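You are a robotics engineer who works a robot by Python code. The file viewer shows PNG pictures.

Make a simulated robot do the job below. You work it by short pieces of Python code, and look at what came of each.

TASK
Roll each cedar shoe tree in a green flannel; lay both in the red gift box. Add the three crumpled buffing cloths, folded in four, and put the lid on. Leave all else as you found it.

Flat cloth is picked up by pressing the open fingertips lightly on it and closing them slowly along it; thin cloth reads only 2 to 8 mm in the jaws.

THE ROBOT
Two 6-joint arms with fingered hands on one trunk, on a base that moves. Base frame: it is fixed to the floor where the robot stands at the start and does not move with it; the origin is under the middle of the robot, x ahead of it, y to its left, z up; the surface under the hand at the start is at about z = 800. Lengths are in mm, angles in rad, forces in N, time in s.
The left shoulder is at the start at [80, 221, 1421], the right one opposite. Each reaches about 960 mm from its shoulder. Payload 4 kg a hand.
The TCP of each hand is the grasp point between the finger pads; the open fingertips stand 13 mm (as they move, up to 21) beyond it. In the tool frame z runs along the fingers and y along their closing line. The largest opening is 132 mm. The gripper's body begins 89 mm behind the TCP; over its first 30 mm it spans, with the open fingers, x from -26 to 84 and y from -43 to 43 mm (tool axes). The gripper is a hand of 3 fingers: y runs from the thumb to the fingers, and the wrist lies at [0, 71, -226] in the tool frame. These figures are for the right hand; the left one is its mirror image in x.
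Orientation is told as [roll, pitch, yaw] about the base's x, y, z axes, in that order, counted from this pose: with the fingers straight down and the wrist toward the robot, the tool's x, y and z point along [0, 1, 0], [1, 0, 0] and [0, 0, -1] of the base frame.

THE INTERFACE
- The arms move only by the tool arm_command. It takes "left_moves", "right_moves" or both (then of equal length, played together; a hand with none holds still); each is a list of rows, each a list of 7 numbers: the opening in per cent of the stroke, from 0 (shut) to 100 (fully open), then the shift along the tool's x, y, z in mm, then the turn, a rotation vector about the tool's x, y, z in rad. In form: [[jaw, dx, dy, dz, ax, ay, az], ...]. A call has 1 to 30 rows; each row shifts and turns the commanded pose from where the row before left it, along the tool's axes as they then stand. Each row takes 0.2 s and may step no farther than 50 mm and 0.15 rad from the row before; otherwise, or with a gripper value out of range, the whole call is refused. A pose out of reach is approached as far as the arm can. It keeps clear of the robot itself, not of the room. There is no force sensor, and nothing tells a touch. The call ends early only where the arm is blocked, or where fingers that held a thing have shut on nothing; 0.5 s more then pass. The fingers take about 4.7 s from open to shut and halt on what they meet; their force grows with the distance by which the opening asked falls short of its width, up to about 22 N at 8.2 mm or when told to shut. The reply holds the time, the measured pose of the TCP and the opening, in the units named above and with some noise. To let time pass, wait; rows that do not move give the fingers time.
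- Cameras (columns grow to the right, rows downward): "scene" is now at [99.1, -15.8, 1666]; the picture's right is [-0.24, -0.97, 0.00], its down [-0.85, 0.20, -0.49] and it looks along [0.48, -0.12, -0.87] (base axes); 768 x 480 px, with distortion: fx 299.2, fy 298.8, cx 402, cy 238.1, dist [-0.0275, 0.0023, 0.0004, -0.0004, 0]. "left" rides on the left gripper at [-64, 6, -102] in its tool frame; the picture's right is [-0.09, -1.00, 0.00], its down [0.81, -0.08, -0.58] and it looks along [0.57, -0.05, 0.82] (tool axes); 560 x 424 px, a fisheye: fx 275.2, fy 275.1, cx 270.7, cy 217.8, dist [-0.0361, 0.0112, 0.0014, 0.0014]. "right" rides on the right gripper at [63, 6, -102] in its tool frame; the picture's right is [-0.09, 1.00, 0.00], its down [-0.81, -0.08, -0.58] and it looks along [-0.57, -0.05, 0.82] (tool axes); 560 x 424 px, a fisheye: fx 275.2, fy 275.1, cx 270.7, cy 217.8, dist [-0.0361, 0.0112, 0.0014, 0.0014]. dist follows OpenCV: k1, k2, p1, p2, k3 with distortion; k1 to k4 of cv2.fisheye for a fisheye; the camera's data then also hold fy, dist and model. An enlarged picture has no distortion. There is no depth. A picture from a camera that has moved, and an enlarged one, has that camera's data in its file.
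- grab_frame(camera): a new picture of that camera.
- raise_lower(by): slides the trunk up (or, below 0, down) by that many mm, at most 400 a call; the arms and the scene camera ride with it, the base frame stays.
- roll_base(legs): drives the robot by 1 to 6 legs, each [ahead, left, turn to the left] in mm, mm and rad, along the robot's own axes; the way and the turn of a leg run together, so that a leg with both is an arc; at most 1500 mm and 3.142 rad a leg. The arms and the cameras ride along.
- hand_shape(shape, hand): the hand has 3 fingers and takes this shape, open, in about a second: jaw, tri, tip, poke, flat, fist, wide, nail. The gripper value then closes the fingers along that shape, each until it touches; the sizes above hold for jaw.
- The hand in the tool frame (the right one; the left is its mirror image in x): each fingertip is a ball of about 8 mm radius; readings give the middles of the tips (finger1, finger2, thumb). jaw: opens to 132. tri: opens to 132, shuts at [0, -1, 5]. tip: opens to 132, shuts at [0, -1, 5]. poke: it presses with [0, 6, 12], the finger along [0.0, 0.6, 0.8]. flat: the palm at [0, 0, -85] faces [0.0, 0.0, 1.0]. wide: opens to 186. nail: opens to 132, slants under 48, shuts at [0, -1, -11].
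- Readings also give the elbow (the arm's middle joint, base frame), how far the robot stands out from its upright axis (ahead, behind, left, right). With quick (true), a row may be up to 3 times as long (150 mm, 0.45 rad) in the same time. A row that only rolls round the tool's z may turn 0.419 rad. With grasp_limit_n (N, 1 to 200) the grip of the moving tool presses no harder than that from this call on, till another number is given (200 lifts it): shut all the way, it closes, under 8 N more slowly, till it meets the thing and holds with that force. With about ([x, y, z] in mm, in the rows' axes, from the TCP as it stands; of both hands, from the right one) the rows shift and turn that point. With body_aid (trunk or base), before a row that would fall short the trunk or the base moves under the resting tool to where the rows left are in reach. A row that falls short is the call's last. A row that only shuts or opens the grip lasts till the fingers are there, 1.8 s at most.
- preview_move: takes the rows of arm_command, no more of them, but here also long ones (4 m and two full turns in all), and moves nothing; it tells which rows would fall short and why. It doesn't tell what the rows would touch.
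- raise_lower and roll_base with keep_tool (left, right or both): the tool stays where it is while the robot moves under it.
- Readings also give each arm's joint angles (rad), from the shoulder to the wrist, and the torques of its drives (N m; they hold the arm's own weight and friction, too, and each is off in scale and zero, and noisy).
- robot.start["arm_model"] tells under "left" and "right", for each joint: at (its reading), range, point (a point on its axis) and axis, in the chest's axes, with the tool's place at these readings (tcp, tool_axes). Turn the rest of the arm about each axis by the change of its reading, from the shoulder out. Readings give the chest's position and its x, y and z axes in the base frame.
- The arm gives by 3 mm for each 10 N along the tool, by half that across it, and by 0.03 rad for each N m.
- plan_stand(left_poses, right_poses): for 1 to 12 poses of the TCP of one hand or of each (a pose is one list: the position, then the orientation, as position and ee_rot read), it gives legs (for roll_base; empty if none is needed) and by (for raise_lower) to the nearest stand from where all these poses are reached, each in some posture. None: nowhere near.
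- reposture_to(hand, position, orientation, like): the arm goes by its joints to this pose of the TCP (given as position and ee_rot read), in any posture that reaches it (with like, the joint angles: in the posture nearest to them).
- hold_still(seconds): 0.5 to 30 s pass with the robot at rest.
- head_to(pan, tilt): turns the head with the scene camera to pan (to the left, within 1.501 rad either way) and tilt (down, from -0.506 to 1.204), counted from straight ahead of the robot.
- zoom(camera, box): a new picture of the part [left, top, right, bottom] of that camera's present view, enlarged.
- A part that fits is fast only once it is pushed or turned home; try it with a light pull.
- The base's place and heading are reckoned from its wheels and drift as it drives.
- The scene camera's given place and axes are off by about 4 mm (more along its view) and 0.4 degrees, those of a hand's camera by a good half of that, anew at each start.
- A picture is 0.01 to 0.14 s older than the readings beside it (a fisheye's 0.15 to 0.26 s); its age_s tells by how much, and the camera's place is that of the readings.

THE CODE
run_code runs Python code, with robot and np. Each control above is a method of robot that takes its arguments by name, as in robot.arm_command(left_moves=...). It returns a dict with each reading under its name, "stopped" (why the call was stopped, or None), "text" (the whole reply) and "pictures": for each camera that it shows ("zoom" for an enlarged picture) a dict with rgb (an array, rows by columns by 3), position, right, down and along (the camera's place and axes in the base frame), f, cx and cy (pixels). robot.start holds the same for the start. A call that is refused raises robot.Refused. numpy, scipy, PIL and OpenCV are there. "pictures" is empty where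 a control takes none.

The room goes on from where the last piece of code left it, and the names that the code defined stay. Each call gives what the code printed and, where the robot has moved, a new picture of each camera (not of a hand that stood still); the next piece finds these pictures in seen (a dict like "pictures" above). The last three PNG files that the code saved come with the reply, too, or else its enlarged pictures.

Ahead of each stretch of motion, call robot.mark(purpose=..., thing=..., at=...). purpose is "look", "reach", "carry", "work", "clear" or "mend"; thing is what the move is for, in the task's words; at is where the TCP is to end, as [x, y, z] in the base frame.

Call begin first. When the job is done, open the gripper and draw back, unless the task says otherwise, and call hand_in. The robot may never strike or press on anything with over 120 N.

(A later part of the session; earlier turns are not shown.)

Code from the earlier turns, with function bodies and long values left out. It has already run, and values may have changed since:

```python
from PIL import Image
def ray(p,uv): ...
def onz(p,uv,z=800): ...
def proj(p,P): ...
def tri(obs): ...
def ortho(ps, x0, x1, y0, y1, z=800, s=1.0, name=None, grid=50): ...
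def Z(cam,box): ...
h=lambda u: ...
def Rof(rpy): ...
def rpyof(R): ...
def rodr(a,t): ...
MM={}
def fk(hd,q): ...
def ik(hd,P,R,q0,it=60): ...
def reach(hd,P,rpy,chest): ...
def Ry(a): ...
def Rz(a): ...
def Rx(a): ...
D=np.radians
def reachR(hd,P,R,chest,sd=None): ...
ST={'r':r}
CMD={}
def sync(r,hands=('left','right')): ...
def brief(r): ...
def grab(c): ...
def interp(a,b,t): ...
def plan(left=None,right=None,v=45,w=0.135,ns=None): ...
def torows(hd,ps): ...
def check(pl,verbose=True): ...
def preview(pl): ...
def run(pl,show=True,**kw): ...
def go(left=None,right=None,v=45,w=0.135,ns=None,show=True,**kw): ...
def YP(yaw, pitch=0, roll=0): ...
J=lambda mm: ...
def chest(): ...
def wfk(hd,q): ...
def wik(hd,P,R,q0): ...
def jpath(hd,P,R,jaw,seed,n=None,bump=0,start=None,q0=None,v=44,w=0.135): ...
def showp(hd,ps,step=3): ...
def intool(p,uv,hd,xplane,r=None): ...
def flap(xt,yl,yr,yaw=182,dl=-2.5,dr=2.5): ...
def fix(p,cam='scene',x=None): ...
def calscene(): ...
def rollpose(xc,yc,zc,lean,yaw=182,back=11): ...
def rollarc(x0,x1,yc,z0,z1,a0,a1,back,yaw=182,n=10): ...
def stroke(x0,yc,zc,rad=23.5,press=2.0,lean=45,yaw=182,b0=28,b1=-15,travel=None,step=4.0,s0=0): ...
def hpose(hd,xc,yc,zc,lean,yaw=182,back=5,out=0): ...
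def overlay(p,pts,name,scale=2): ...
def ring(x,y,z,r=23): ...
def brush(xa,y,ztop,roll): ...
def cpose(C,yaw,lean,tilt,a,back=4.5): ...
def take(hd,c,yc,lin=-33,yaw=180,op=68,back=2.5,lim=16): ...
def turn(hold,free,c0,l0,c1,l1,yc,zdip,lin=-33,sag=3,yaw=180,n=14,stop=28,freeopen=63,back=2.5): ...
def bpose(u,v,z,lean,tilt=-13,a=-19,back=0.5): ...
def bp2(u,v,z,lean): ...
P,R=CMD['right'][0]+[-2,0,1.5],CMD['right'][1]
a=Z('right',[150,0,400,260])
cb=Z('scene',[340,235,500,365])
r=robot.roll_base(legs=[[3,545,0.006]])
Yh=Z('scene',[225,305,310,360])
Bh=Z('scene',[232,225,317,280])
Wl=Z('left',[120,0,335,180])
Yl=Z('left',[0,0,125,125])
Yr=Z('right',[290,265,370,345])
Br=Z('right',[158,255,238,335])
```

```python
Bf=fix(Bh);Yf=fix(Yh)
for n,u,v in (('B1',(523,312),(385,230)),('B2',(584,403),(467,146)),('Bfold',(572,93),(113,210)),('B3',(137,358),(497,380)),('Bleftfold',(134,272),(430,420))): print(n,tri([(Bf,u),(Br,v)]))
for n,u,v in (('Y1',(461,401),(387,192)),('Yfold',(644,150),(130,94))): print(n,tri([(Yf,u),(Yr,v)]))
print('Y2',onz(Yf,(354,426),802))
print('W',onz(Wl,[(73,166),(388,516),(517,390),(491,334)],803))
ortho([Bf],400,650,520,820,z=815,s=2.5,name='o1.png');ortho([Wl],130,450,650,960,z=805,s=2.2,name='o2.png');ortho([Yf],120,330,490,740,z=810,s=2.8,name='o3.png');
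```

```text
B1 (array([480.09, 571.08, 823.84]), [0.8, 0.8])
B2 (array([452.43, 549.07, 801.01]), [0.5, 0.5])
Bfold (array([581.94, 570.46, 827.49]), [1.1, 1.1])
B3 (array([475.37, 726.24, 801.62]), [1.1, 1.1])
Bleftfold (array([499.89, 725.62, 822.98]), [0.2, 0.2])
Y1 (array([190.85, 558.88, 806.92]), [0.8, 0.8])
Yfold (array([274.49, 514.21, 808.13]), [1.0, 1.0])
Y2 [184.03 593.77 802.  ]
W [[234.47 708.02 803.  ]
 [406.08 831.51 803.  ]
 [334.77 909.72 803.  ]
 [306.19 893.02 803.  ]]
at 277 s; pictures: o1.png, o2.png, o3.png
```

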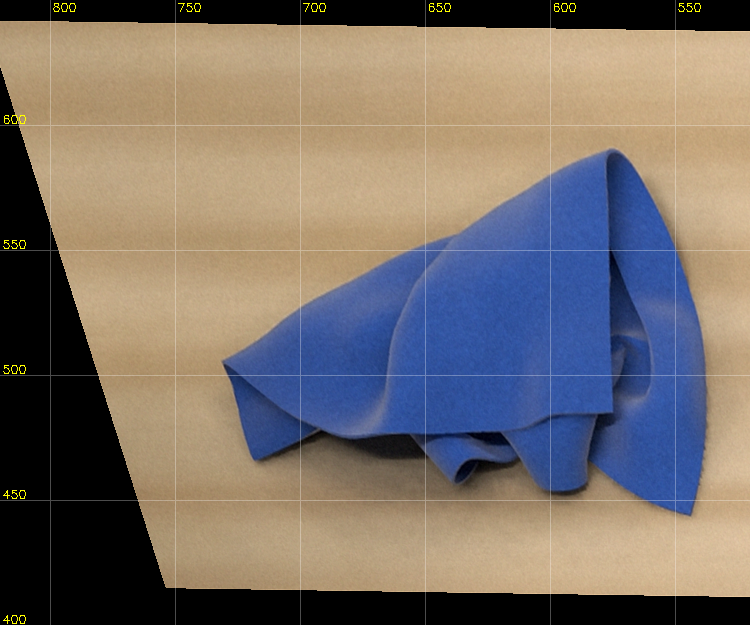

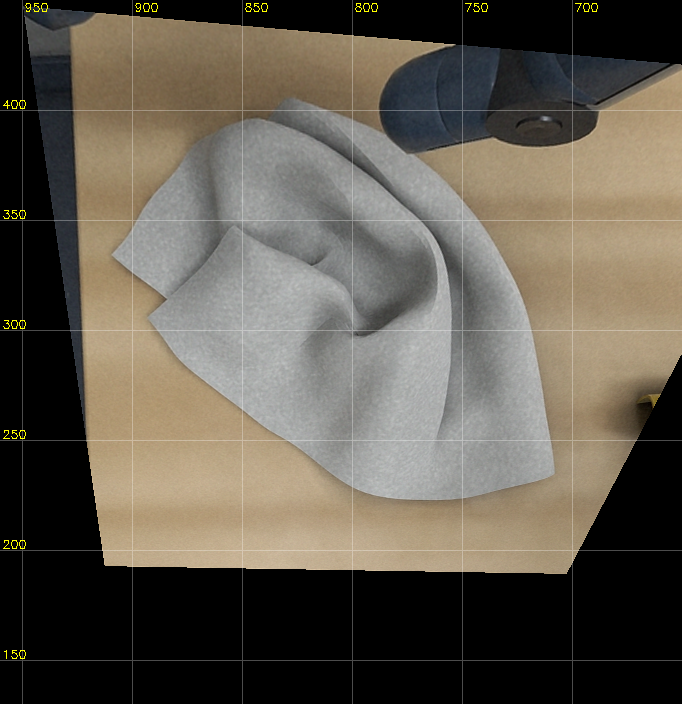

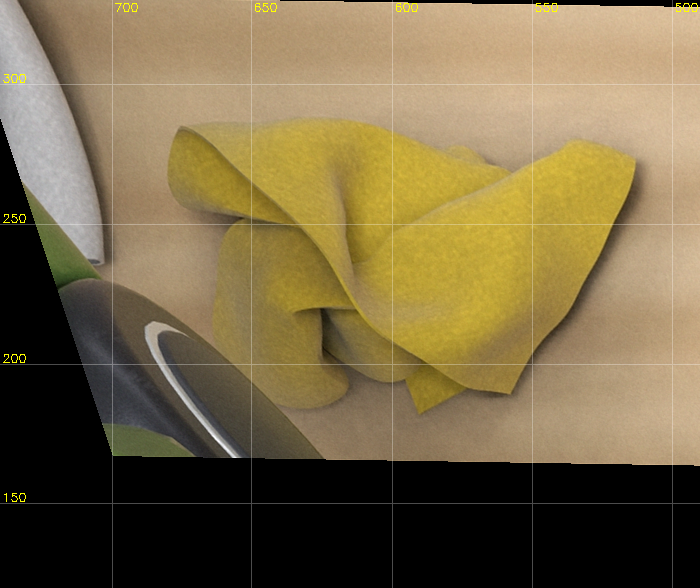

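```python
sync(ST['r'])
pl=plan(left=[([420,690,960],YP(245,8),J(35)),([482,577,880],YP(225,8),J(28))],v=35);print(check(pl))
robot.mark(purpose='reach',thing='blue buffing cloth',at=[490,581,828])
r=run(pl)
La=grab('left');a=Z('left',[170,60,400,290]);Image.fromarray(a['rgb']).save('a.png')
```

```text
left 10 rows; least margin 0.55 (0, 6) max dq 0.06 end q [ 0.16  0.29  0.    1.46 -0.53 -1.08 -2.41] highest joint near shelf 0
True
t=279.6 stopped=None base=[-148.1, 210.1, -0.013] chest=[-149.6, 212.6, 1420.9]
 left: p=[482.1, 575.6, 880.1] rot=[-0.004, 0.14, -2.36] w=27.3 q=[0.157, 0.283, 0.0, 1.468, -0.525, -1.082, -2.421]
    err=[ 0.1 -1.4  0.1] tips=[[-12.2, 21.9, 6.0], [11.9, 22.3, 5.6], [0.2, -21.9, 3.4]] tq=[0.46, 11.86, 0.95, 9.51, -0.41, 0.84, -0.01]
 right: p=[290.6, 164.5, 1003.2] rot=[-0.138, 0.174, -3.129] w=60.1 q=[-0.517, -0.126, 0.0, 2.316, -0.281, -1.347, -2.669]
    err=[-0.2 -1.2  0.1] tips=[[12.1, 38.3, 5.2], [-11.4, 38.8, 5.1], [-0.3, -38.9, 4.8]] tq=[-0.06, 8.35, -2.17, 6.39, -0.18, 0.61, -0.15]
at 280 s; pictures: scene, left, a.png
```

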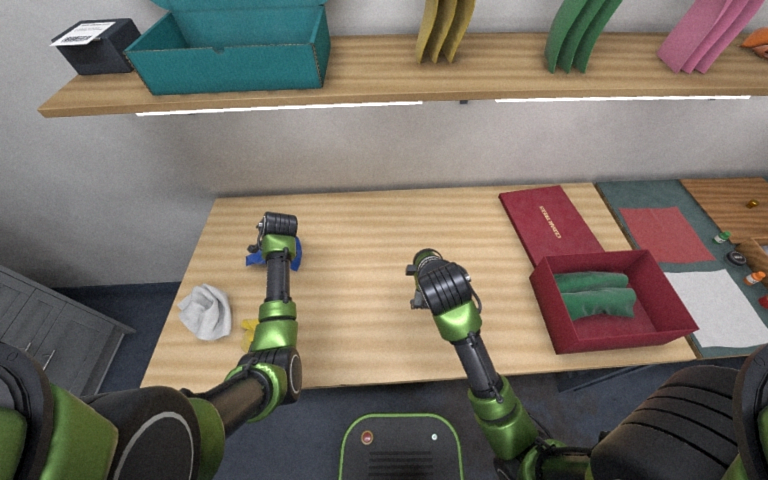

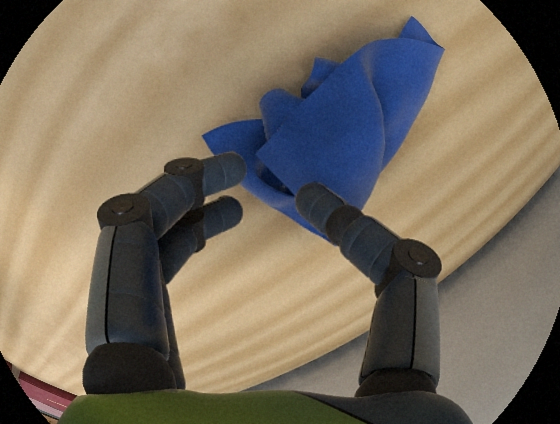

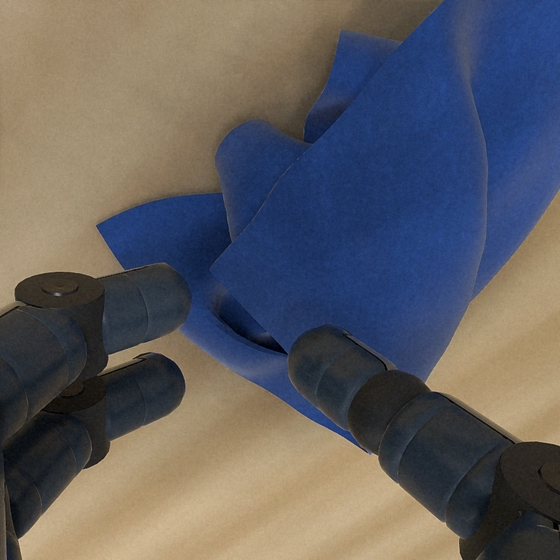

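```python
b=Z('right',[165,262,235,332]);b2=Z('right',[185,268,230,313])
Image.fromarray(np.hstack([b['rgb'],b2['rgb']])).save('a.png')
print('B1',tri([(a,(209,267)),(Br,(385,230)),(Bf,(523,312))]))
print('B2',tri([(a,(96,226)),(Br,(467,146)),(Bf,(584,403))]))
print('under fold end',tri([(a,(222,140)),(Bf,(445,383))]))
pts=[[x,y,z] for x in (492,516) for y,z in ((560,813),(572,813),(580,822))]
overlay(b2,pts,'b.png',1)
```

```text
B1 (array([481.07, 573.34, 821.75]), [1.2, 1.4, 1.4])
B2 (array([453.22, 551.08, 799.01]), [1.1, 1.0, 1.2])
under fold end (array([458.16, 600.98, 807.71]), [0.6, 0.6])
at 280 s; pictures: a.png, b.png
```

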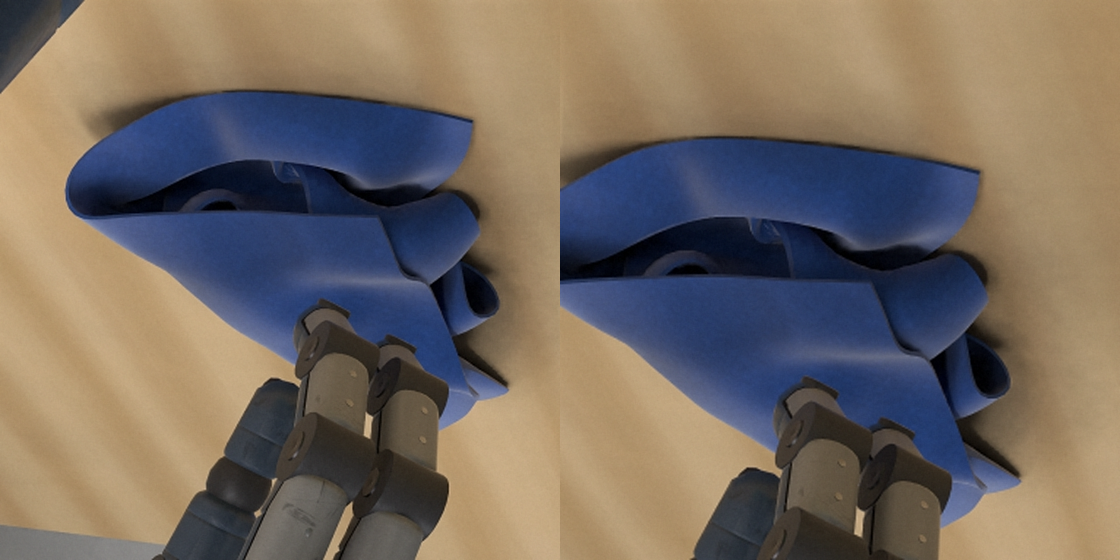

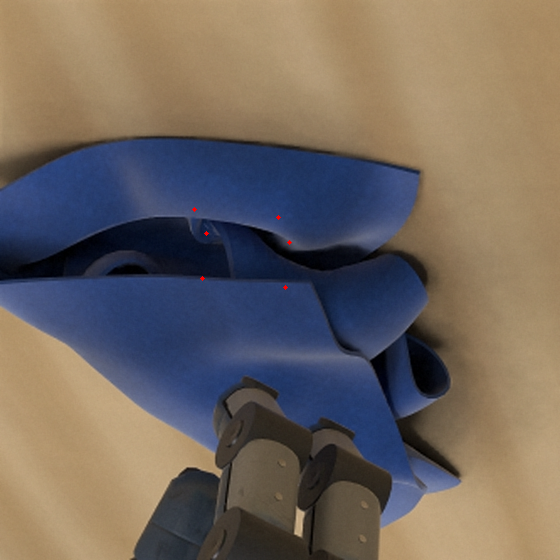

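```python
sync(ST['r'])
R=YP(212,6)
pl=plan(left=[([560,584,880],R,J(28)),([574,584,850],R,None),([575,584,826],R,None)],v=[30,20,10]);print(check(pl));r=run(pl)
La=grab('left');Image.fromarray(La['rgb']).save('a.png')
r=go(left=[(None,None,J(w)) for w in (20,13)],show=False,grasp_limit_n=12)
r=go(left=[(None,None,0)])
```

```text
left 8 rows; least margin 0.35 (2, 6) max dq 0.13 end q [ 0.19  0.6   0.    0.82 -0.43 -0.7  -2.53] highest joint near shelf 1097
True
t=281.9 stopped=None base=[-148.1, 210.1, -0.013] chest=[-149.1, 212.6, 1420.9]
 left: p=[574.5, 584.6, 826.5] rot=[0.003, 0.108, -2.576] w=27.3 q=[0.188, 0.581, 0.0, 0.857, -0.424, -0.712, -2.536]
    err=[-0.5  0.6  0.5] tips=[[-12.2, 21.9, 6.0], [11.9, 22.3, 5.6], [0.1, -23.6, 4.0]] tq=[0.43, 16.58, 0.96, 8.61, -0.41, 0.89, 0.03]
 right: p=[290.7, 164.5, 1003.2] rot=[-0.138, 0.174, -3.129] w=60.1 q=[-0.517, -0.126, 0.0, 2.316, -0.283, -1.347, -2.669]
    err=[0.1 0.  0. ] tips=[[12.1, 38.3, 5.2], [-11.4, 38.8, 5.1], [-0.3, -38.9, 4.8]] tq=[-0.1, 8.44, -2.61, 6.27, -0.19, 0.62, -0.19]
t=284.6 stopped=None base=[-148.1, 210.1, -0.013] chest=[-149.0, 212.7, 1420.9]
 left: p=[574.6, 584.8, 826.5] rot=[0.003, 0.108, -2.576] w=6.2 q=[0.19, 0.581, 0.0, 0.857, -0.424, -0.712, -2.536]
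    err=[-0.4  0.8  0.5] tips=[[-12.0, 4.9, 2.8], [11.9, 5.1, 2.4], [0.4, -3.9, 0.2]] tq=[0.15, 16.26, 0.99, 9.07, -0.36, 0.84, 0.0]
 right: p=[290.8, 164.5, 1003.2] rot=[-0.138, 0.174, -3.129] w=60.1 q=[-0.517, -0.126, 0.0, 2.316, -0.283, -1.347, -2.669]
    err=[0.2 0.  0. ] tips=[[12.1, 38.3, 5.2], [-11.4, 38.8, 5.1], [-0.3, -38.9, 4.8]] tq=[0.05, 7.72, -2.63, 6.44, -0.22, 0.56, -0.13]
at 285 s; pictures: scene, left, a.png
```

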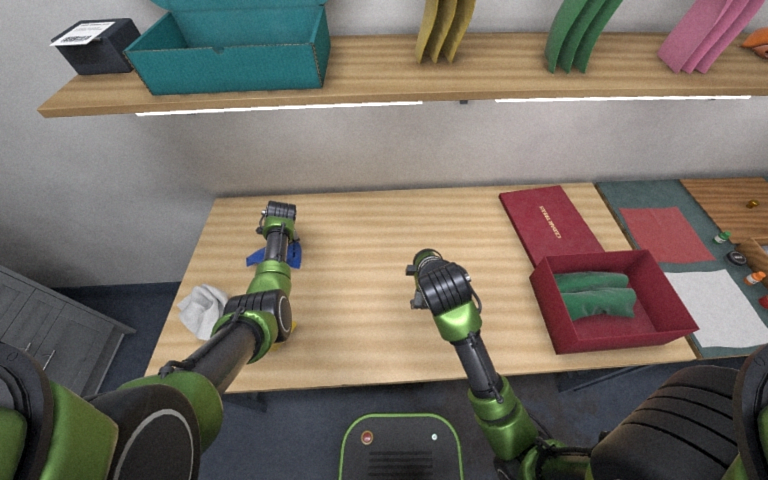

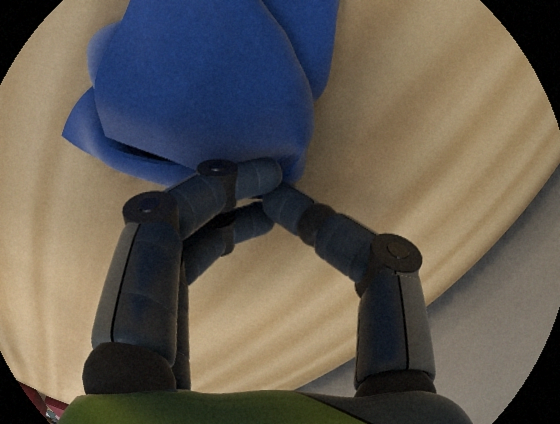

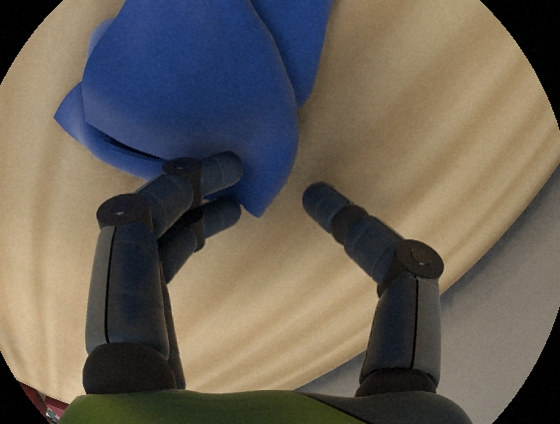

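```python
L=[([565,580,860],None,None),([500,520,960],YP(208,8,15),None),([430,400,1070],YP(202,10,35),None),([395,265,1160],YP(195,10,55),None)]
Rr=[([300,140,1000],YP(181,9,-14),None),([330,80,985],YP(181,6,-32),None),([360,50,960],YP(180,3,-50),J(50)),([385,70,935],YP(180,0,-65),J(45))]
pl=plan(L,Rr,v=[14,35,40,40]);print(check(pl));preview(pl);showp('left',pl['left'],3);showp('right',pl['right'],4)
```

```text
left 17 rows; least margin 0.23 (6, 6) max dq 0.21 end q [-0.03  0.08  0.    2.31  0.43 -1.21 -2.43] highest joint near shelf 1101
right row 6 short 6.4 [ 0.09 -0.11  0.    2.16  0.54 -1.25 -3.  ]
right row 7 short 12.5 [ 0.14 -0.09  0.    2.1   0.63 -1.25 -3.  ]
right row 8 short 18.3 [ 0.19 -0.07  0.    2.05  0.71 -1.24 -3.  ]
right row 9 short 24.1 [ 0.23 -0.05  0.    1.99  0.79 -1.24 -3.  ]
right row 10 short 29.7 [ 0.27 -0.03  0.    1.92  0.86 -1.25 -3.  ]
right row 11 short 35.2 [ 0.3  -0.01  0.    1.85  0.93 -1.25 -3.  ]
right row 12 short 37.1 [ 0.3   0.01  0.    1.79  0.98 -1.23 -3.  ]
right row 13 short 39.5 [ 0.31  0.02  0.    1.74  1.03 -1.22 -3.  ]
right row 14 short 42.5 [ 0.31  0.04  0.    1.68  1.08 -1.21 -3.  ]
right row 15 short 46.0 [ 0.31  0.06  0.    1.61  1.14 -1.19 -3.  ]
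right row 16 short 50.2 [ 0.3   0.08  0.    1.55  1.19 -1.18 -3.  ]
right 17 rows; least margin 0.0 (6, 6) max dq 0.16 end q [ 0.3   0.08  0.    1.55  1.19 -1.18 -3.  ] highest joint near shelf 0
False
right hand would fall short: row 8, 9, 10, 11, 12, 15, 17 (row 8: joint 6 at its end (1 is at the shoulder); short by 12.0 mm and 0.07 rad; another posture of the arm reaches the last pose; with body_aid the robot looks for a place from which the rows are in reach)
left fingertips at the last pose, as now bent (base frame): [[391.0, 269.0, 1148.0], [391.0, 256.0, 1168.0], [399.0, 267.0, 1161.0]]
right fingertips at the last pose, as now bent (base frame): [[347.0, 70.0, 922.0], [347.0, 80.0, 944.0], [424.0, 74.0, 934.0]]
0 [572. 583. 837.] [   0.    6. -148.] wrist [ 492.  533. 1054.] elbow [ 161.  474. 1126.]
3 [549. 565. 885.] [   4.    6. -149.] wrist [ 459.  529. 1101.] elbow [ 121.  467. 1098.]
6 [500. 520. 960.] [  15.    8. -152.] wrist [ 384.  525. 1166.] elbow [  61.  459. 1068.]
9 [ 458.  448. 1026.] [  27.    9. -156.] wrist [ 324.  500. 1214.] elbow [  22.  448. 1056.]
12 [ 423.  373. 1088.] [  39.   10. -159.] wrist [ 280.  471. 1249.] elbow [   0.  440. 1051.]
15 [ 402.  292. 1142.] [  51.   10. -164.] wrist [ 263.  434. 1270.] elbow [  -2.  433. 1050.]
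16 [ 395.  265. 1160.] [  55.   10. -165.] wrist [ 258.  420. 1275.] elbow [  -2.  430. 1050.]
0 [ 294.  156. 1002.] [ -10.   10. -179.] wrist [ 187.  116. 1209.] elbow [ -85.  -14. 1044.]
4 [315. 110. 992.] [ -23.    7. -179.] wrist [ 219.   20. 1189.] elbow [ -92.  -11. 1045.]
8 [342.  68. 975.] [ -39.    5. -180.] wrist [ 258.  -76. 1143.] elbow [ -65.  -11. 1044.]
12 [365.  54. 955.] [-53.   2. 180.] wrist [ 290. -127. 1088.] elbow [ -35.  -22. 1047.]
16 [385.  70. 935.] [ -65.    0. -180.] wrist [ 316. -136. 1031.] elbow [ -11.  -30. 1050.]
at 285 s; pictures: scene
```

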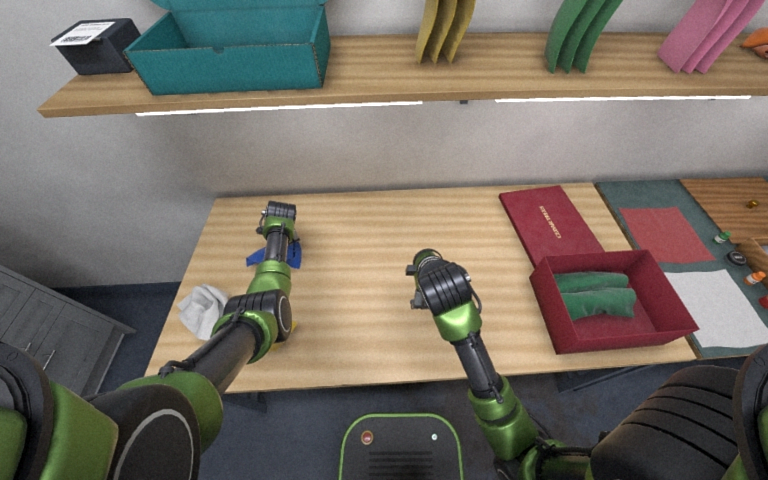

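```python
brief(ST['r'])
p=grab('scene')
from PIL import Image
Image.fromarray(p['rgb']).resize((1536,960),Image.LANCZOS).save('s.png')
pl_=grab('left')
Image.fromarray(pl_['rgb']).resize((1120,848),Image.LANCZOS).save('l.png')
```

```text
t=284.6 stopped=None base=[-148.1, 210.1, -0.013] chest=[-149.0, 212.7, 1420.9]
 left: p=[574.6, 584.8, 826.5] rot=[0.003, 0.108, -2.576] w=6.2 q=[0.19, 0.581, 0.0, 0.857, -0.424, -0.712, -2.536]
    err=[-0.4  0.8  0.5] tips=[[-12.0, 4.9, 2.8], [11.9, 5.1, 2.4], [0.4, -3.9, 0.2]] tq=[0.15, 16.26, 0.99, 9.07, -0.36, 0.84, 0.0]
 right: p=[290.8, 164.5, 1003.2] rot=[-0.138, 0.174, -3.129] w=60.1 q=[-0.517, -0.126, 0.0, 2.316, -0.283, -1.347, -2.669]
    err=[0.2 0.  0. ] tips=[[12.1, 38.3, 5.2], [-11.4, 38.8, 5.1], [-0.3, -38.9, 4.8]] tq=[0.05, 7.72, -2.63, 6.44, -0.22, 0.56, -0.13]
at 285 s; pictures: s.png, l.png
```

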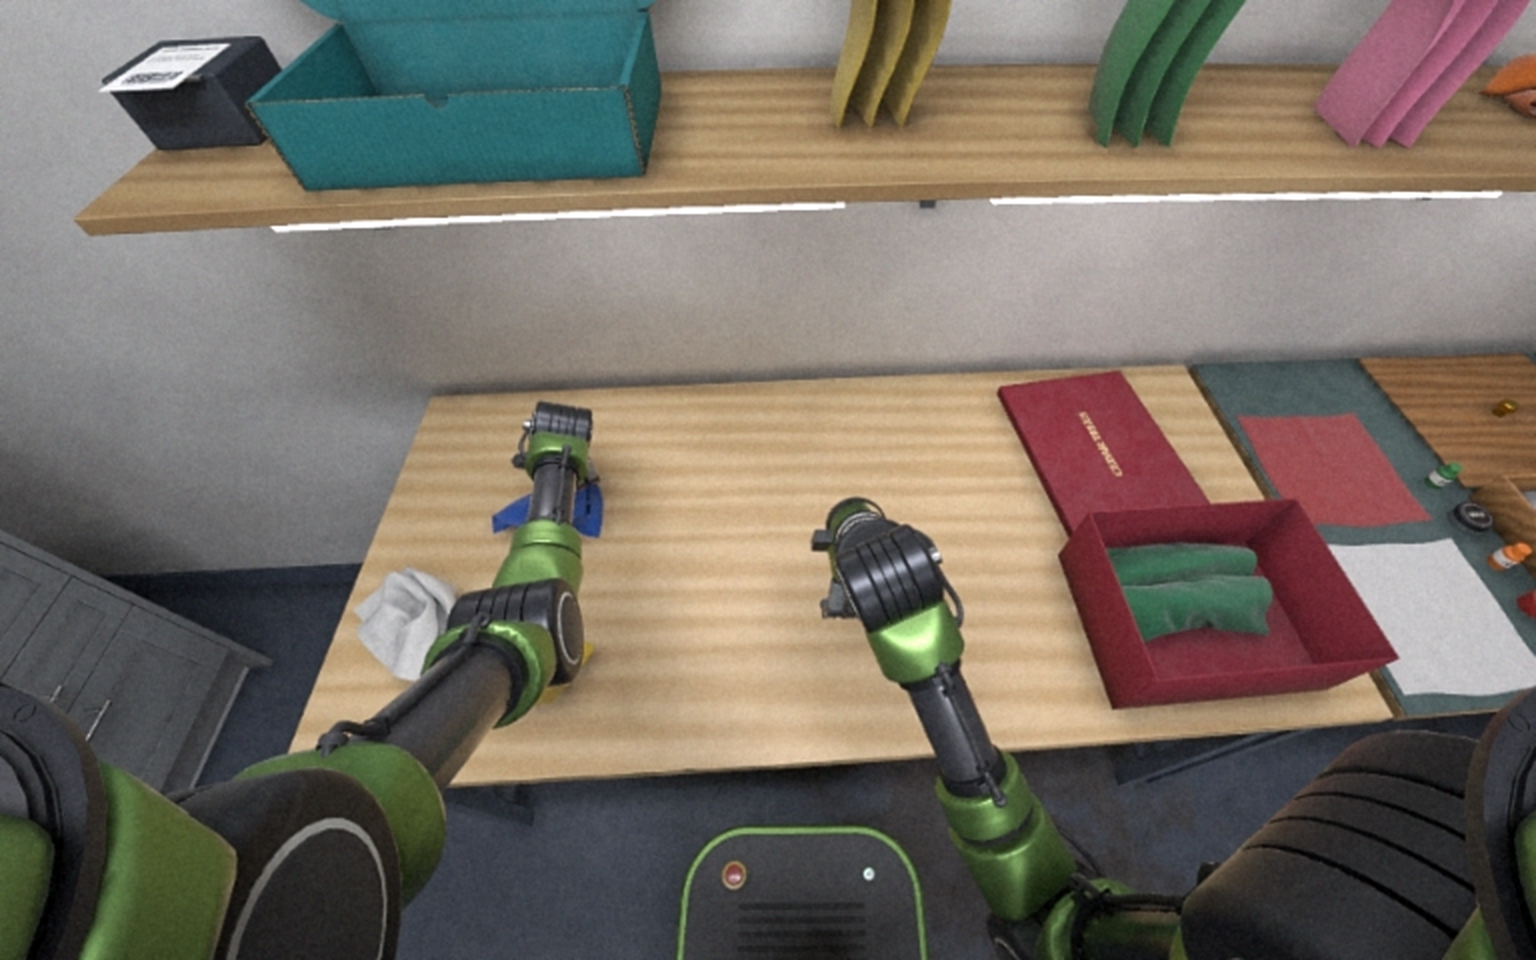

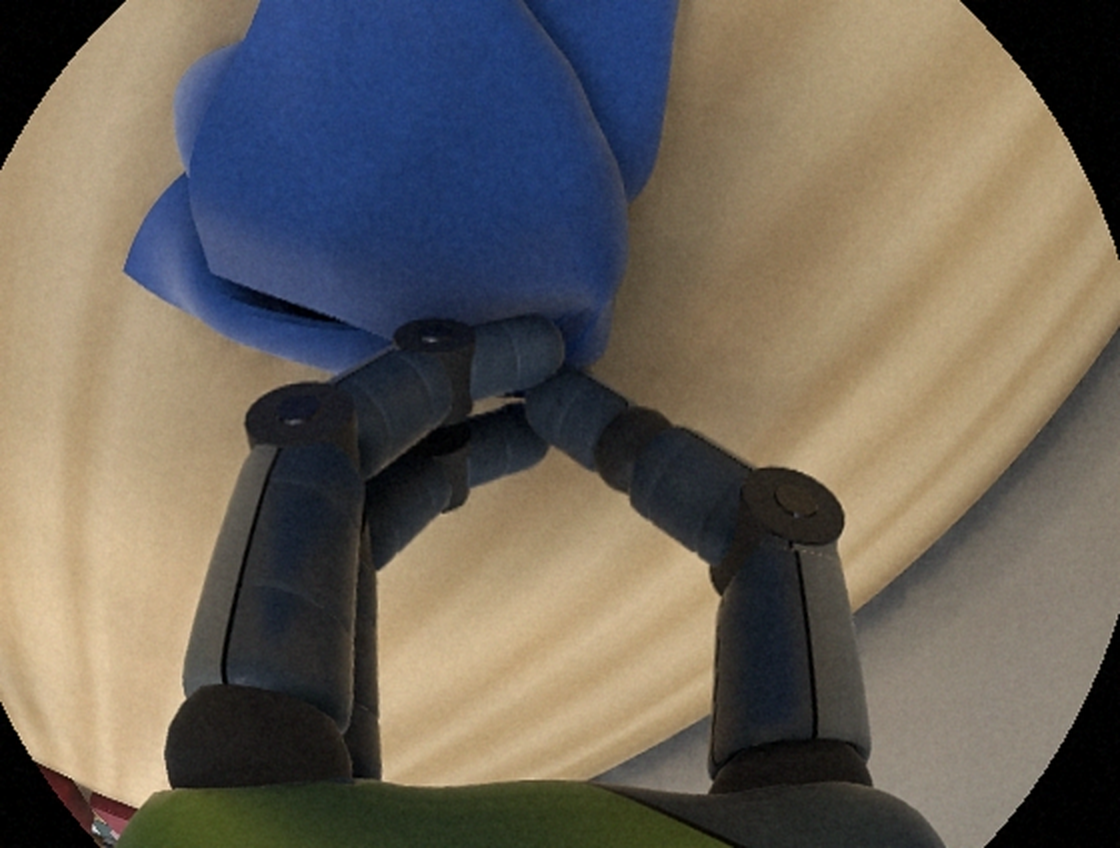

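```python
print(MM['right']['rng'],MM['left']['rng'])
ch,C=chest()
def HR(az,el,sp):
    # fingers point along azimuth az, elevation el (neg=down); sp=+1: tool y (thumb->fingers) points to the left of the pointing direction
    a,e=D(az),D(el)
    z=np.array([np.cos(a)*np.cos(e),np.sin(a)*np.cos(e),np.sin(e)])
    y=sp*np.array([-np.sin(a),np.cos(a),0]); x=np.cross(y,z)
    return np.stack([x,y,z],1)
print(np.abs(HR(90,-25,1)-YP(180,0,-65)).max())
def rr(hd,P,R):
    res=reachR(hd,C.T@(np.array(P,float)-ch)+ch,C.T@R,ch)
    return res
import time;t0=time.time()
for sp in (1,-1):
  for el in (-20,10):
    for az in (0,30,60,90):
        res=rr('right',[420,215,930],HR(az,el,sp))
        print('R sp',sp,'el',el,'az',az,[(np.round(q,2).tolist(),round(m,2)) for q,m in res][:3])
print(time.time()-t0)
```

```text
[[-1.87  1.87]
 [-1.15  2.16]
 [ 0.    0.  ]
 [ 0.03  2.57]
 [-2.86  2.86]
 [-2.01  2.01]
 [-3.    3.  ]] [[-1.87  1.87]
 [-1.15  2.16]
 [ 0.    0.  ]
 [ 0.03  2.57]
 [-2.86  2.86]
 [-2.01  2.01]
 [-3.    3.  ]]
6.123233995736766e-17
R sp 1 el -20 az 0 [([-0.82, 0.08, 0.0, 1.48, -1.31, -1.53, -0.22], np.float64(0.47)), ([-0.82, 0.08, 0.0, 1.48, 1.84, 1.53, 2.92], np.float64(0.08))]
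R sp 1 el -20 az 30 [([-0.59, -0.14, 0.0, 1.71, -1.2, -0.82, -0.49], np.float64(0.86))]
R sp 1 el -20 az 60 [([-0.24, -0.12, 0.0, 1.69, 0.32, -0.28, -2.13], np.float64(0.87))]
R sp 1 el -20 az 90 []
R sp 1 el 10 az 0 [([-0.83, 0.17, 0.0, 1.01, -1.71, -1.59, 0.51], np.float64(0.42))]
R sp 1 el 10 az 30 [([-0.59, -0.07, 0.0, 1.29, -2.07, -0.89, 0.7], np.float64(0.79)), ([-0.59, -0.07, 0.0, 1.29, 1.07, 0.89, -2.44], np.float64(0.56))]
R sp 1 el 10 az 60 [([-0.21, -0.04, 0.0, 1.26, -0.28, 0.51, -1.19], np.float64(1.11)), ([-0.22, -0.04, 0.0, 1.26, 2.86, -0.51, 1.95], np.float64(0.0))]
R sp 1 el 10 az 90 [([-0.01, 0.25, 0.0, 0.9, 2.05, -1.01, 2.64], np.float64(0.36))]
R sp -1 el -20 az 0 [([-0.51, -0.16, 0.0, 1.73, 0.7, -0.35, 1.07], np.float64(0.84))]
R sp -1 el -20 az 30 [([-0.17, -0.08, 0.0, 1.65, 1.27, -1.11, 0.37], np.float64(0.9))]
R sp -1 el -20 az 60 [([-0.02, 0.19, 0.0, 1.33, 1.29, -1.75, 0.13], np.float64(0.26))]
R sp -1 el -20 az 90 []
R sp -1 el 10 az 0 [([-0.52, -0.09, 0.0, 1.31, 2.75, -0.52, -1.31], np.float64(0.11)), ([-0.52, -0.09, 0.0, 1.31, -0.39, 0.52, 1.83], np.float64(1.06))]
R sp -1 el 10 az 30 [([-0.16, -0.01, 0.0, 1.22, 1.89, -1.17, -0.57], np.float64(0.84))]
R sp -1 el 10 az 60 [([-0.0, 0.33, 0.0, 0.78, 1.61, -1.8, -0.56], np.float64(0.21))]
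R sp -1 el 10 az 90 []
0.5039587020874023
at 285 s; pictures: none, as the robot has not moved
```

```python
def HL(az,el,sp=-1): return HR(az,el,sp)
qL=np.array(ST['r']['left_joint angles']);qR=np.array(ST['r']['right_joint angles'])
L=[([565,580,860],None,None),([500,520,960],YP(208,8,15),None),([440,400,1090],YP(205,10,35),None),([410,270,1225],YP(205,10,55),None)]
pl=plan(left=L,v=[20,40,44,44]);print(check(pl),len(pl['left']));showp('left',pl['left'],3)
ps,q1=jpath('right',[335,125,960],HR(50,0,1),J(50),np.array([-0.3,-0.1,0,1.6,-0.5,-0.3,-1.2]),n=len(pl['left']))
print(q1,len(ps));showp('right',ps,2);print(check({'right':ps}))
for az,el in ((40,0),(45,-10),(50,0),(60,0),(60,10),(45,10)):
    print(az,el,[(np.round(q,2).tolist(),round(m,2)) for q,m in rr('right',[335,125,960],HR(az,el,1))],[(np.round(q,2).tolist(),round(m,2)) for q,m in rr('right',[410,260,950],HR(az,el,1))])
```

```text
left 16 rows; least margin 0.16 (15, 3) max dq 0.21 end q [-0.1   0.22  0.    2.4   0.17 -1.38 -2.21] highest joint near shelf 1101
True 16
0 [570. 582. 843.] [   0.    6. -148.] wrist [ 490.  532. 1060.] elbow [ 157.  473. 1123.]
3 [532. 550. 910.] [   8.    7. -150.] wrist [ 434.  527. 1124.] elbow [  98.  464. 1085.]
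6 [488. 496. 986.] [  19.    8. -153.] wrist [ 365.  515. 1187.] elbow [  49.  455. 1064.]
9 [ 452.  424. 1064.] [  31.   10. -154.] wrist [ 310.  485. 1243.] elbow [  24.  446. 1056.]
12 [ 428.  348. 1144.] [  43.   10. -155.] wrist [ 274.  446. 1294.] elbow [  25.  436. 1056.]
15 [ 410.  270. 1225.] [  55.   10. -155.] wrist [ 249.  399. 1340.] elbow [  46.  420. 1063.]
[-0.04 -0.42  0.    1.8  -0.65  0.24 -0.94] 16
0 [305. 163. 997.] [-12.  12. 176.] wrist [ 187.  126. 1198.] elbow [ -87.  -15. 1045.]
2 [333. 158. 985.] [-20.  15. 166.] wrist [ 194.  112. 1171.] elbow [ -98.  -20. 1045.]
4 [358. 152. 976.] [-30.  18. 157.] wrist [ 198.   96. 1141.] elbow [-111.  -23. 1046.]
6 [377. 143. 970.] [-41.  18. 149.] wrist [ 198.   78. 1109.] elbow [-125.  -25. 1048.]
8 [388. 136. 965.] [-53.  17. 142.] wrist [ 193.   59. 1075.] elbow [-140.  -26. 1050.]
10 [387. 130. 963.] [-65.  13. 138.] wrist [ 183.   39. 1041.] elbow [-155.  -24. 1053.]
12 [374. 126. 961.] [-76.   9. 137.] wrist [ 167.   20. 1006.] elbow [-171.  -21. 1057.]
14 [350. 125. 960.] [-85.   3. 138.] wrist [147.   5. 975.] elbow [-185.  -16. 1061.]
15 [335. 125. 960.] [-90.  -0. 140.] wrist [136.  -2. 960.] elbow [-192.  -13. 1063.]
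right 16 rows; least margin 0.28 (0, 3) max dq 0.17 end q [-0.04 -0.42  0.    1.8  -0.64  0.24 -0.94] highest joint near shelf 0
True
40 0 [([-0.23, -0.46, 0.0, 1.82, -2.31, -0.3, 0.76], np.float64(0.55)), ([-0.23, -0.46, 0.0, 1.82, 0.83, 0.3, -2.38], np.float64(0.63))] [([-0.6, -0.13, 0.0, 1.53, -1.81, -0.61, 0.3], np.float64(1.02))]
45 -10 [([-0.14, -0.46, 0.0, 1.94, -0.91, -0.07, -0.77], np.float64(0.63)), ([-0.14, -0.46, 0.0, 1.94, 2.2, 0.07, 2.41], np.float64(0.6))] [([-0.54, -0.15, 0.0, 1.67, -1.37, -0.45, -0.27], np.float64(0.9)), ([-0.54, -0.15, 0.0, 1.67, 1.77, 0.45, 2.87], np.float64(0.13))]
50 0 [([-0.04, -0.42, 0.0, 1.8, -0.64, 0.24, -0.95], np.float64(0.73)), ([-0.04, -0.42, 0.0, 1.8, 2.5, -0.24, 2.19], np.float64(0.36))] [([-0.47, -0.13, 0.0, 1.54, -2.09, -0.33, 0.54], np.float64(0.78)), ([-0.47, -0.13, 0.0, 1.54, 1.06, 0.33, -2.6], np.float64(0.4))]
60 0 [([0.1, -0.35, 0.0, 1.75, -1.24, 0.49, -0.37], np.float64(0.8)), ([0.1, -0.35, 0.0, 1.75, 1.91, -0.49, 2.77], np.float64(0.24))] [([-0.35, -0.11, 0.0, 1.51, -0.07, 0.17, -1.5], np.float64(1.05))]
60 10 [([0.09, -0.31, 0.0, 1.6, -0.84, 0.6, -0.65], np.float64(0.84)), ([0.09, -0.31, 0.0, 1.6, 2.3, -0.6, 2.49], np.float64(0.51))] [([-0.35, -0.06, 0.0, 1.34, 0.01, 0.42, -1.46], np.float64(1.09))]
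45 10 [([-0.14, -0.4, 0.0, 1.66, 0.12, 0.44, -1.58], np.float64(0.75))] [([-0.54, -0.09, 0.0, 1.37, -2.3, -0.61, 0.87], np.float64(0.57)), ([-0.54, -0.09, 0.0, 1.37, 0.85, 0.61, -2.27], np.float64(0.73))]
at 285 s; pictures: none, as the robot has not moved
```

```python
L=[([565,580,860],None,None),([510,520,960],YP(208,8,15),None),([470,400,1090],YP(205,10,35),None),([450,260,1225],YP(205,10,55),None)]
pl=plan(left=L,v=[15,35,42,42]);n=len(pl['left'])
ps,q1=jpath('right',[335,170,965],HR(30,-5,1),J(50),np.array([-0.6,-0.2,0,1.7,-1.6,-0.7,0.0]),n=n)
print(q1,len(ps),n);showp('right',ps,3)
while len(pl['left'])<len(ps): pl['left'].append(pl['left'][-1])
pl['right']=ps
print(check(pl)); print(preview(pl))
```

```text
[-0.63 -0.41  0.    1.86 -1.59 -0.79  0.04] 17 17
0 [295. 164. 995.] [-10.  10. 175.] wrist [ 182.  134. 1201.] elbow [ -85.  -15. 1044.]
3 [312. 161. 975.] [-19.  12. 157.] wrist [ 179.  137. 1169.] elbow [ -99.  -23. 1045.]
6 [333. 154. 960.] [-31.  13. 140.] wrist [ 172.  140. 1133.] elbow [-113.  -32. 1047.]
9 [353. 148. 956.] [-46.  13. 126.] wrist [ 160.  139. 1092.] elbow [-129.  -43. 1050.]
12 [361. 149. 960.] [-64.  10. 117.] wrist [ 141.  134. 1047.] elbow [-146.  -56. 1054.]
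15 [345. 163. 965.] [-80.   3. 118.] wrist [ 115.  124. 1000.] elbow [-163.  -71. 1060.]
16 [335. 170. 965.] [-85.   0. 120.] wrist [105. 119. 985.] elbow [-168.  -76. 1062.]
left 17 rows; least margin 0.23 (6, 6) max dq 0.2 end q [-0.11  0.29  0.    2.28  0.16 -1.33 -2.21] highest joint near shelf 1101
right 17 rows; least margin 0.28 (0, 3) max dq 0.2 end q [-0.63 -0.41  0.    1.86 -1.59 -0.79  0.04] highest joint near shelf 0
True
every row is in reach
left fingertips at the last pose, as now bent (base frame): [[445.0, 264.0, 1213.0], [447.0, 251.0, 1233.0], [453.0, 263.0, 1226.0]]
right fingertips at the last pose, as now bent (base frame): [[319.0, 205.0, 953.0], [321.0, 206.0, 976.0], [358.0, 138.0, 965.0]]
{'stopped': None, 'text': 'every row is in reach\nleft fingertips at the last pose, as now bent (base frame): [[445.0, 264.0, 1213.0], [447.0, 251.0, 1233.0], [453.0, 263.0, 1226.0]]\nright fingertips at the last pose, as now bent (base frame): [[319.0, 205.0, 953.0], [321.0, 206.0, 976.0], [358.0, 138.0, 965.0]]', 'every row is in reach': '', 'left fingertips at the last pose, as now bent (base frame)': [[445.0, 264.0, 1213.0], [447.0, 251.0, 1233.0], [453.0, 263.0, 1226.0]], 'right fingertips at the last pose, as now bent (base frame)': [[319.0, 205.0, 953.0], [321.0, 206.0, 976.0], [358.0, 138.0, 965.0]], 'pictures': {}}
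at 285 s; pictures: scene
```

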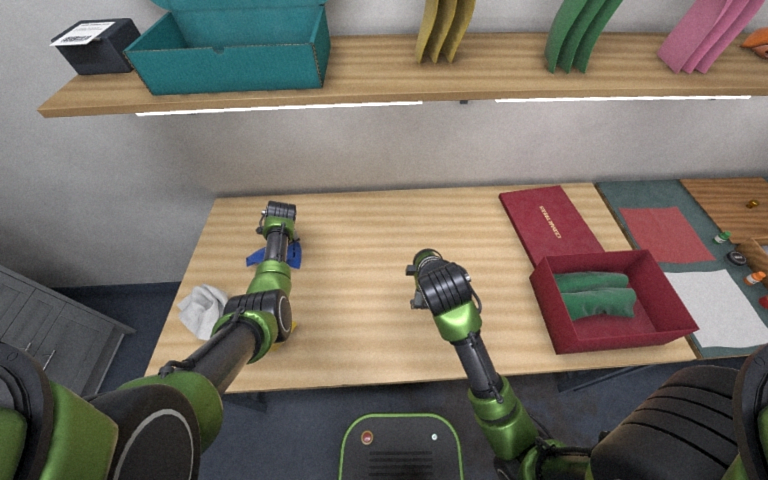

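```python
robot.mark(purpose='carry',thing='blue buffing cloth',at=[450,260,1225])
r=run(pl)
r=robot.hold_still(seconds=1.0);ST['r']=r
p=grab('scene');u=proj(fix(p),np.array([[450,260,1080.]]))[0];print(u)
zs=Z('scene',[int(u[0]-80),int(u[1]-80),int(u[0]+80),int(u[1]+80)])
pr=grab('right');pl_=grab('left')
Image.fromarray(zs['rgb']).save('z.png')
```

```text
STOPPED stopped in row 7 (left hand): the held thing left the tool; the commanded pose is now the measured one
time_s: 286.5
left_position: [524.5, 536.3, 933.5]
left_ee_rot: [0.194, 0.133, -2.63]
left_width: 0.0
left_shape: jaw
left_fingertips: [[-11.6, 3.8, 5.5], [11.9, 3.3, 4.9], [0.5, -4.9, 3.7]]
left_joint angles: [0.199, 0.325, 0.0, 1.553, -0.108, -1.033, -2.747]
left_joint torques: [0.37, 12.59, 0.96, 9.67, -0.1, 0.98, 0.09]
left_elbow: [83.0, 461.0, 1078.0]
right_position: [325.6, 156.7, 964.0]
right_ee_rot: [-0.45, 0.222, 2.541]
right_width: 57.3
right_shape: jaw
right_fingertips: [[11.7, 36.2, 5.8], [-12.4, 37.1, 5.9], [1.0, -38.0, 4.1]]
right_joint angles: [-0.55, -0.206, 0.0, 2.185, -0.658,
t=286.5 stopped=stopped in row 7 (left hand): the held thing left the tool; the commanded pose is now the measured one base=[-148.1, 210.1, -0.013] chest=[-149.2, 212.6, 1420.9]
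 left: p=[524.5, 536.3, 933.5] rot=[0.194, 0.133, -2.63] w=0.0 q=[0.199, 0.325, 0.0, 1.553, -0.108, -1.033, -2.747]
    err=[  74.5  276.3 -291.5] tips=[[-11.6, 3.8, 5.5], [11.9, 3.3, 4.9], [0.5, -4.9, 3.7]] tq=[0.37, 12.59, 0.96, 9.67, -0.1, 0.98, 0.09]
 right: p=[325.6, 156.7, 964.0] rot=[-0.45, 0.222, 2.541] w=57.3 q=[-0.55, -0.206, 0.0, 2.185, -0.658, -1.194, -1.892]
    err=[ -9.4 -13.3  -1. ] tips=[[11.7, 36.2, 5.8], [-12.4, 37.1, 5.9], [1.0, -38.0, 4.1]] tq=[-0.61, 7.16, -2.61, 7.14, -0.53, 0.51, -0.1]
Traceback (most recent call last):
  File "code106", line 2, in <module>
    r=run(pl)
  File "code11", line 62, in run
    print('STOPPED',r['stopped']);print(r['text'][:600]);brief(r);sync(r,list(pl));raise RuntimeError('stopped')
                                                                                   ^^^^^^^^^^^^^^^^^^^^^^^^^^^^^
RuntimeError: stopped
at 286 s; pictures: scene, right, left
```

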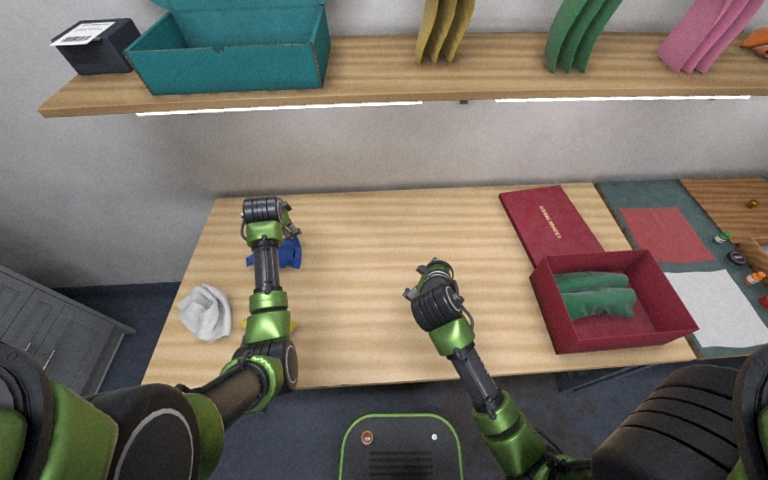

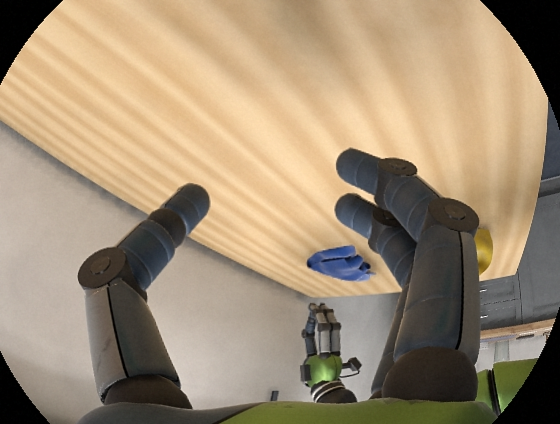

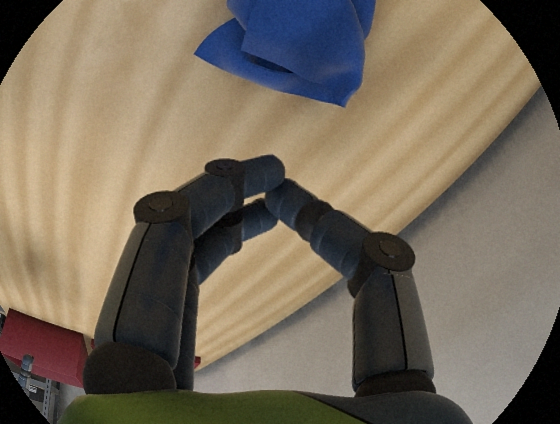

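```python
pl_=grab('left');p=grab('scene');pr=grab('right')
zl=Z('left',[170,0,410,150]); zs=Z('scene',[235,215,315,285]); zr=Z('right',[295,225,385,295])
Image.fromarray(zl['rgb']).save('a.png');Image.fromarray(zs['rgb']).save('b.png');Image.fromarray(zr['rgb']).save('c.png')
print(zl['rgb'].shape,zs['rgb'].shape,zr['rgb'].shape)
```

```text
(560, 560, 3) (480, 768, 3) (560, 560, 3)
at 289 s; pictures: a.png, b.png, c.png
```

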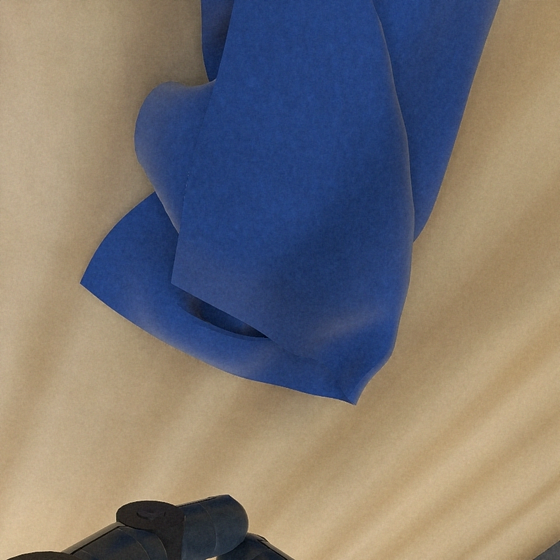

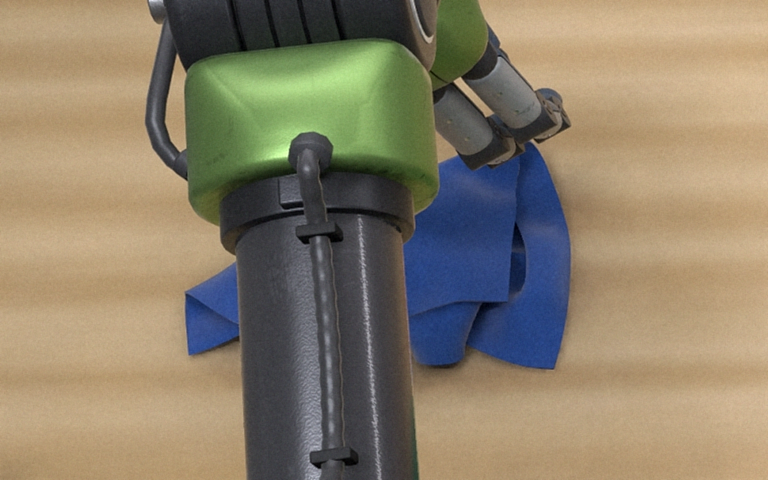

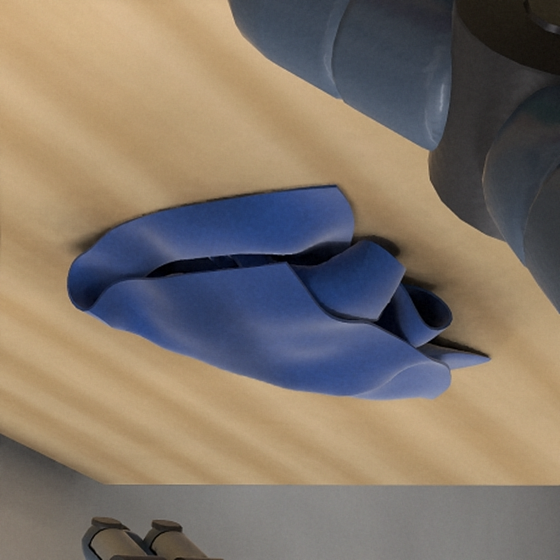

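```python
zsf=fix(zs)
pts={'B2':[(zl,(80,283)),(zsf,(556,369)),(zr,(335,185))],
     'B1':[(zl,(172,283)),(zsf,(509,302)),(zr,(288,264))],
     'apex':[(zl,(356,404)),(zr,(72,292))],
     'hump':[(zl,(137,125)),(zsf,(440,367))],
     'e2hid':[(zl,(157,192)),(zsf,(468,347))]}
for k,v in pts.items(): print(k,tri(v))
print(onz(zl,(80,283),801),onz(zl,(157,192),801))
ortho([zl],400,620,500,720,z=803,s=4,name='a.png',grid=20)
ortho([zsf],400,620,500,720,z=803,s=4,name='b.png',grid=20)
```

```text
B2 (array([463.42, 543.19, 798.5 ]), [1.0, 1.4, 1.0])
B1 (array([491.95, 566.79, 816.18]), [1.0, 1.6, 1.0])
apex (array([589.09, 574.47, 818.37]), [0.2, 0.2])
hump (array([462.74, 597.41, 802.21]), [0.2, 0.2])
e2hid (array([475.83, 586.75, 799.65]), [0.7, 0.7])
[463.39 544.82 801.  ] [476.24 586.3  801.  ]
at 289 s; pictures: a.png, b.png
```

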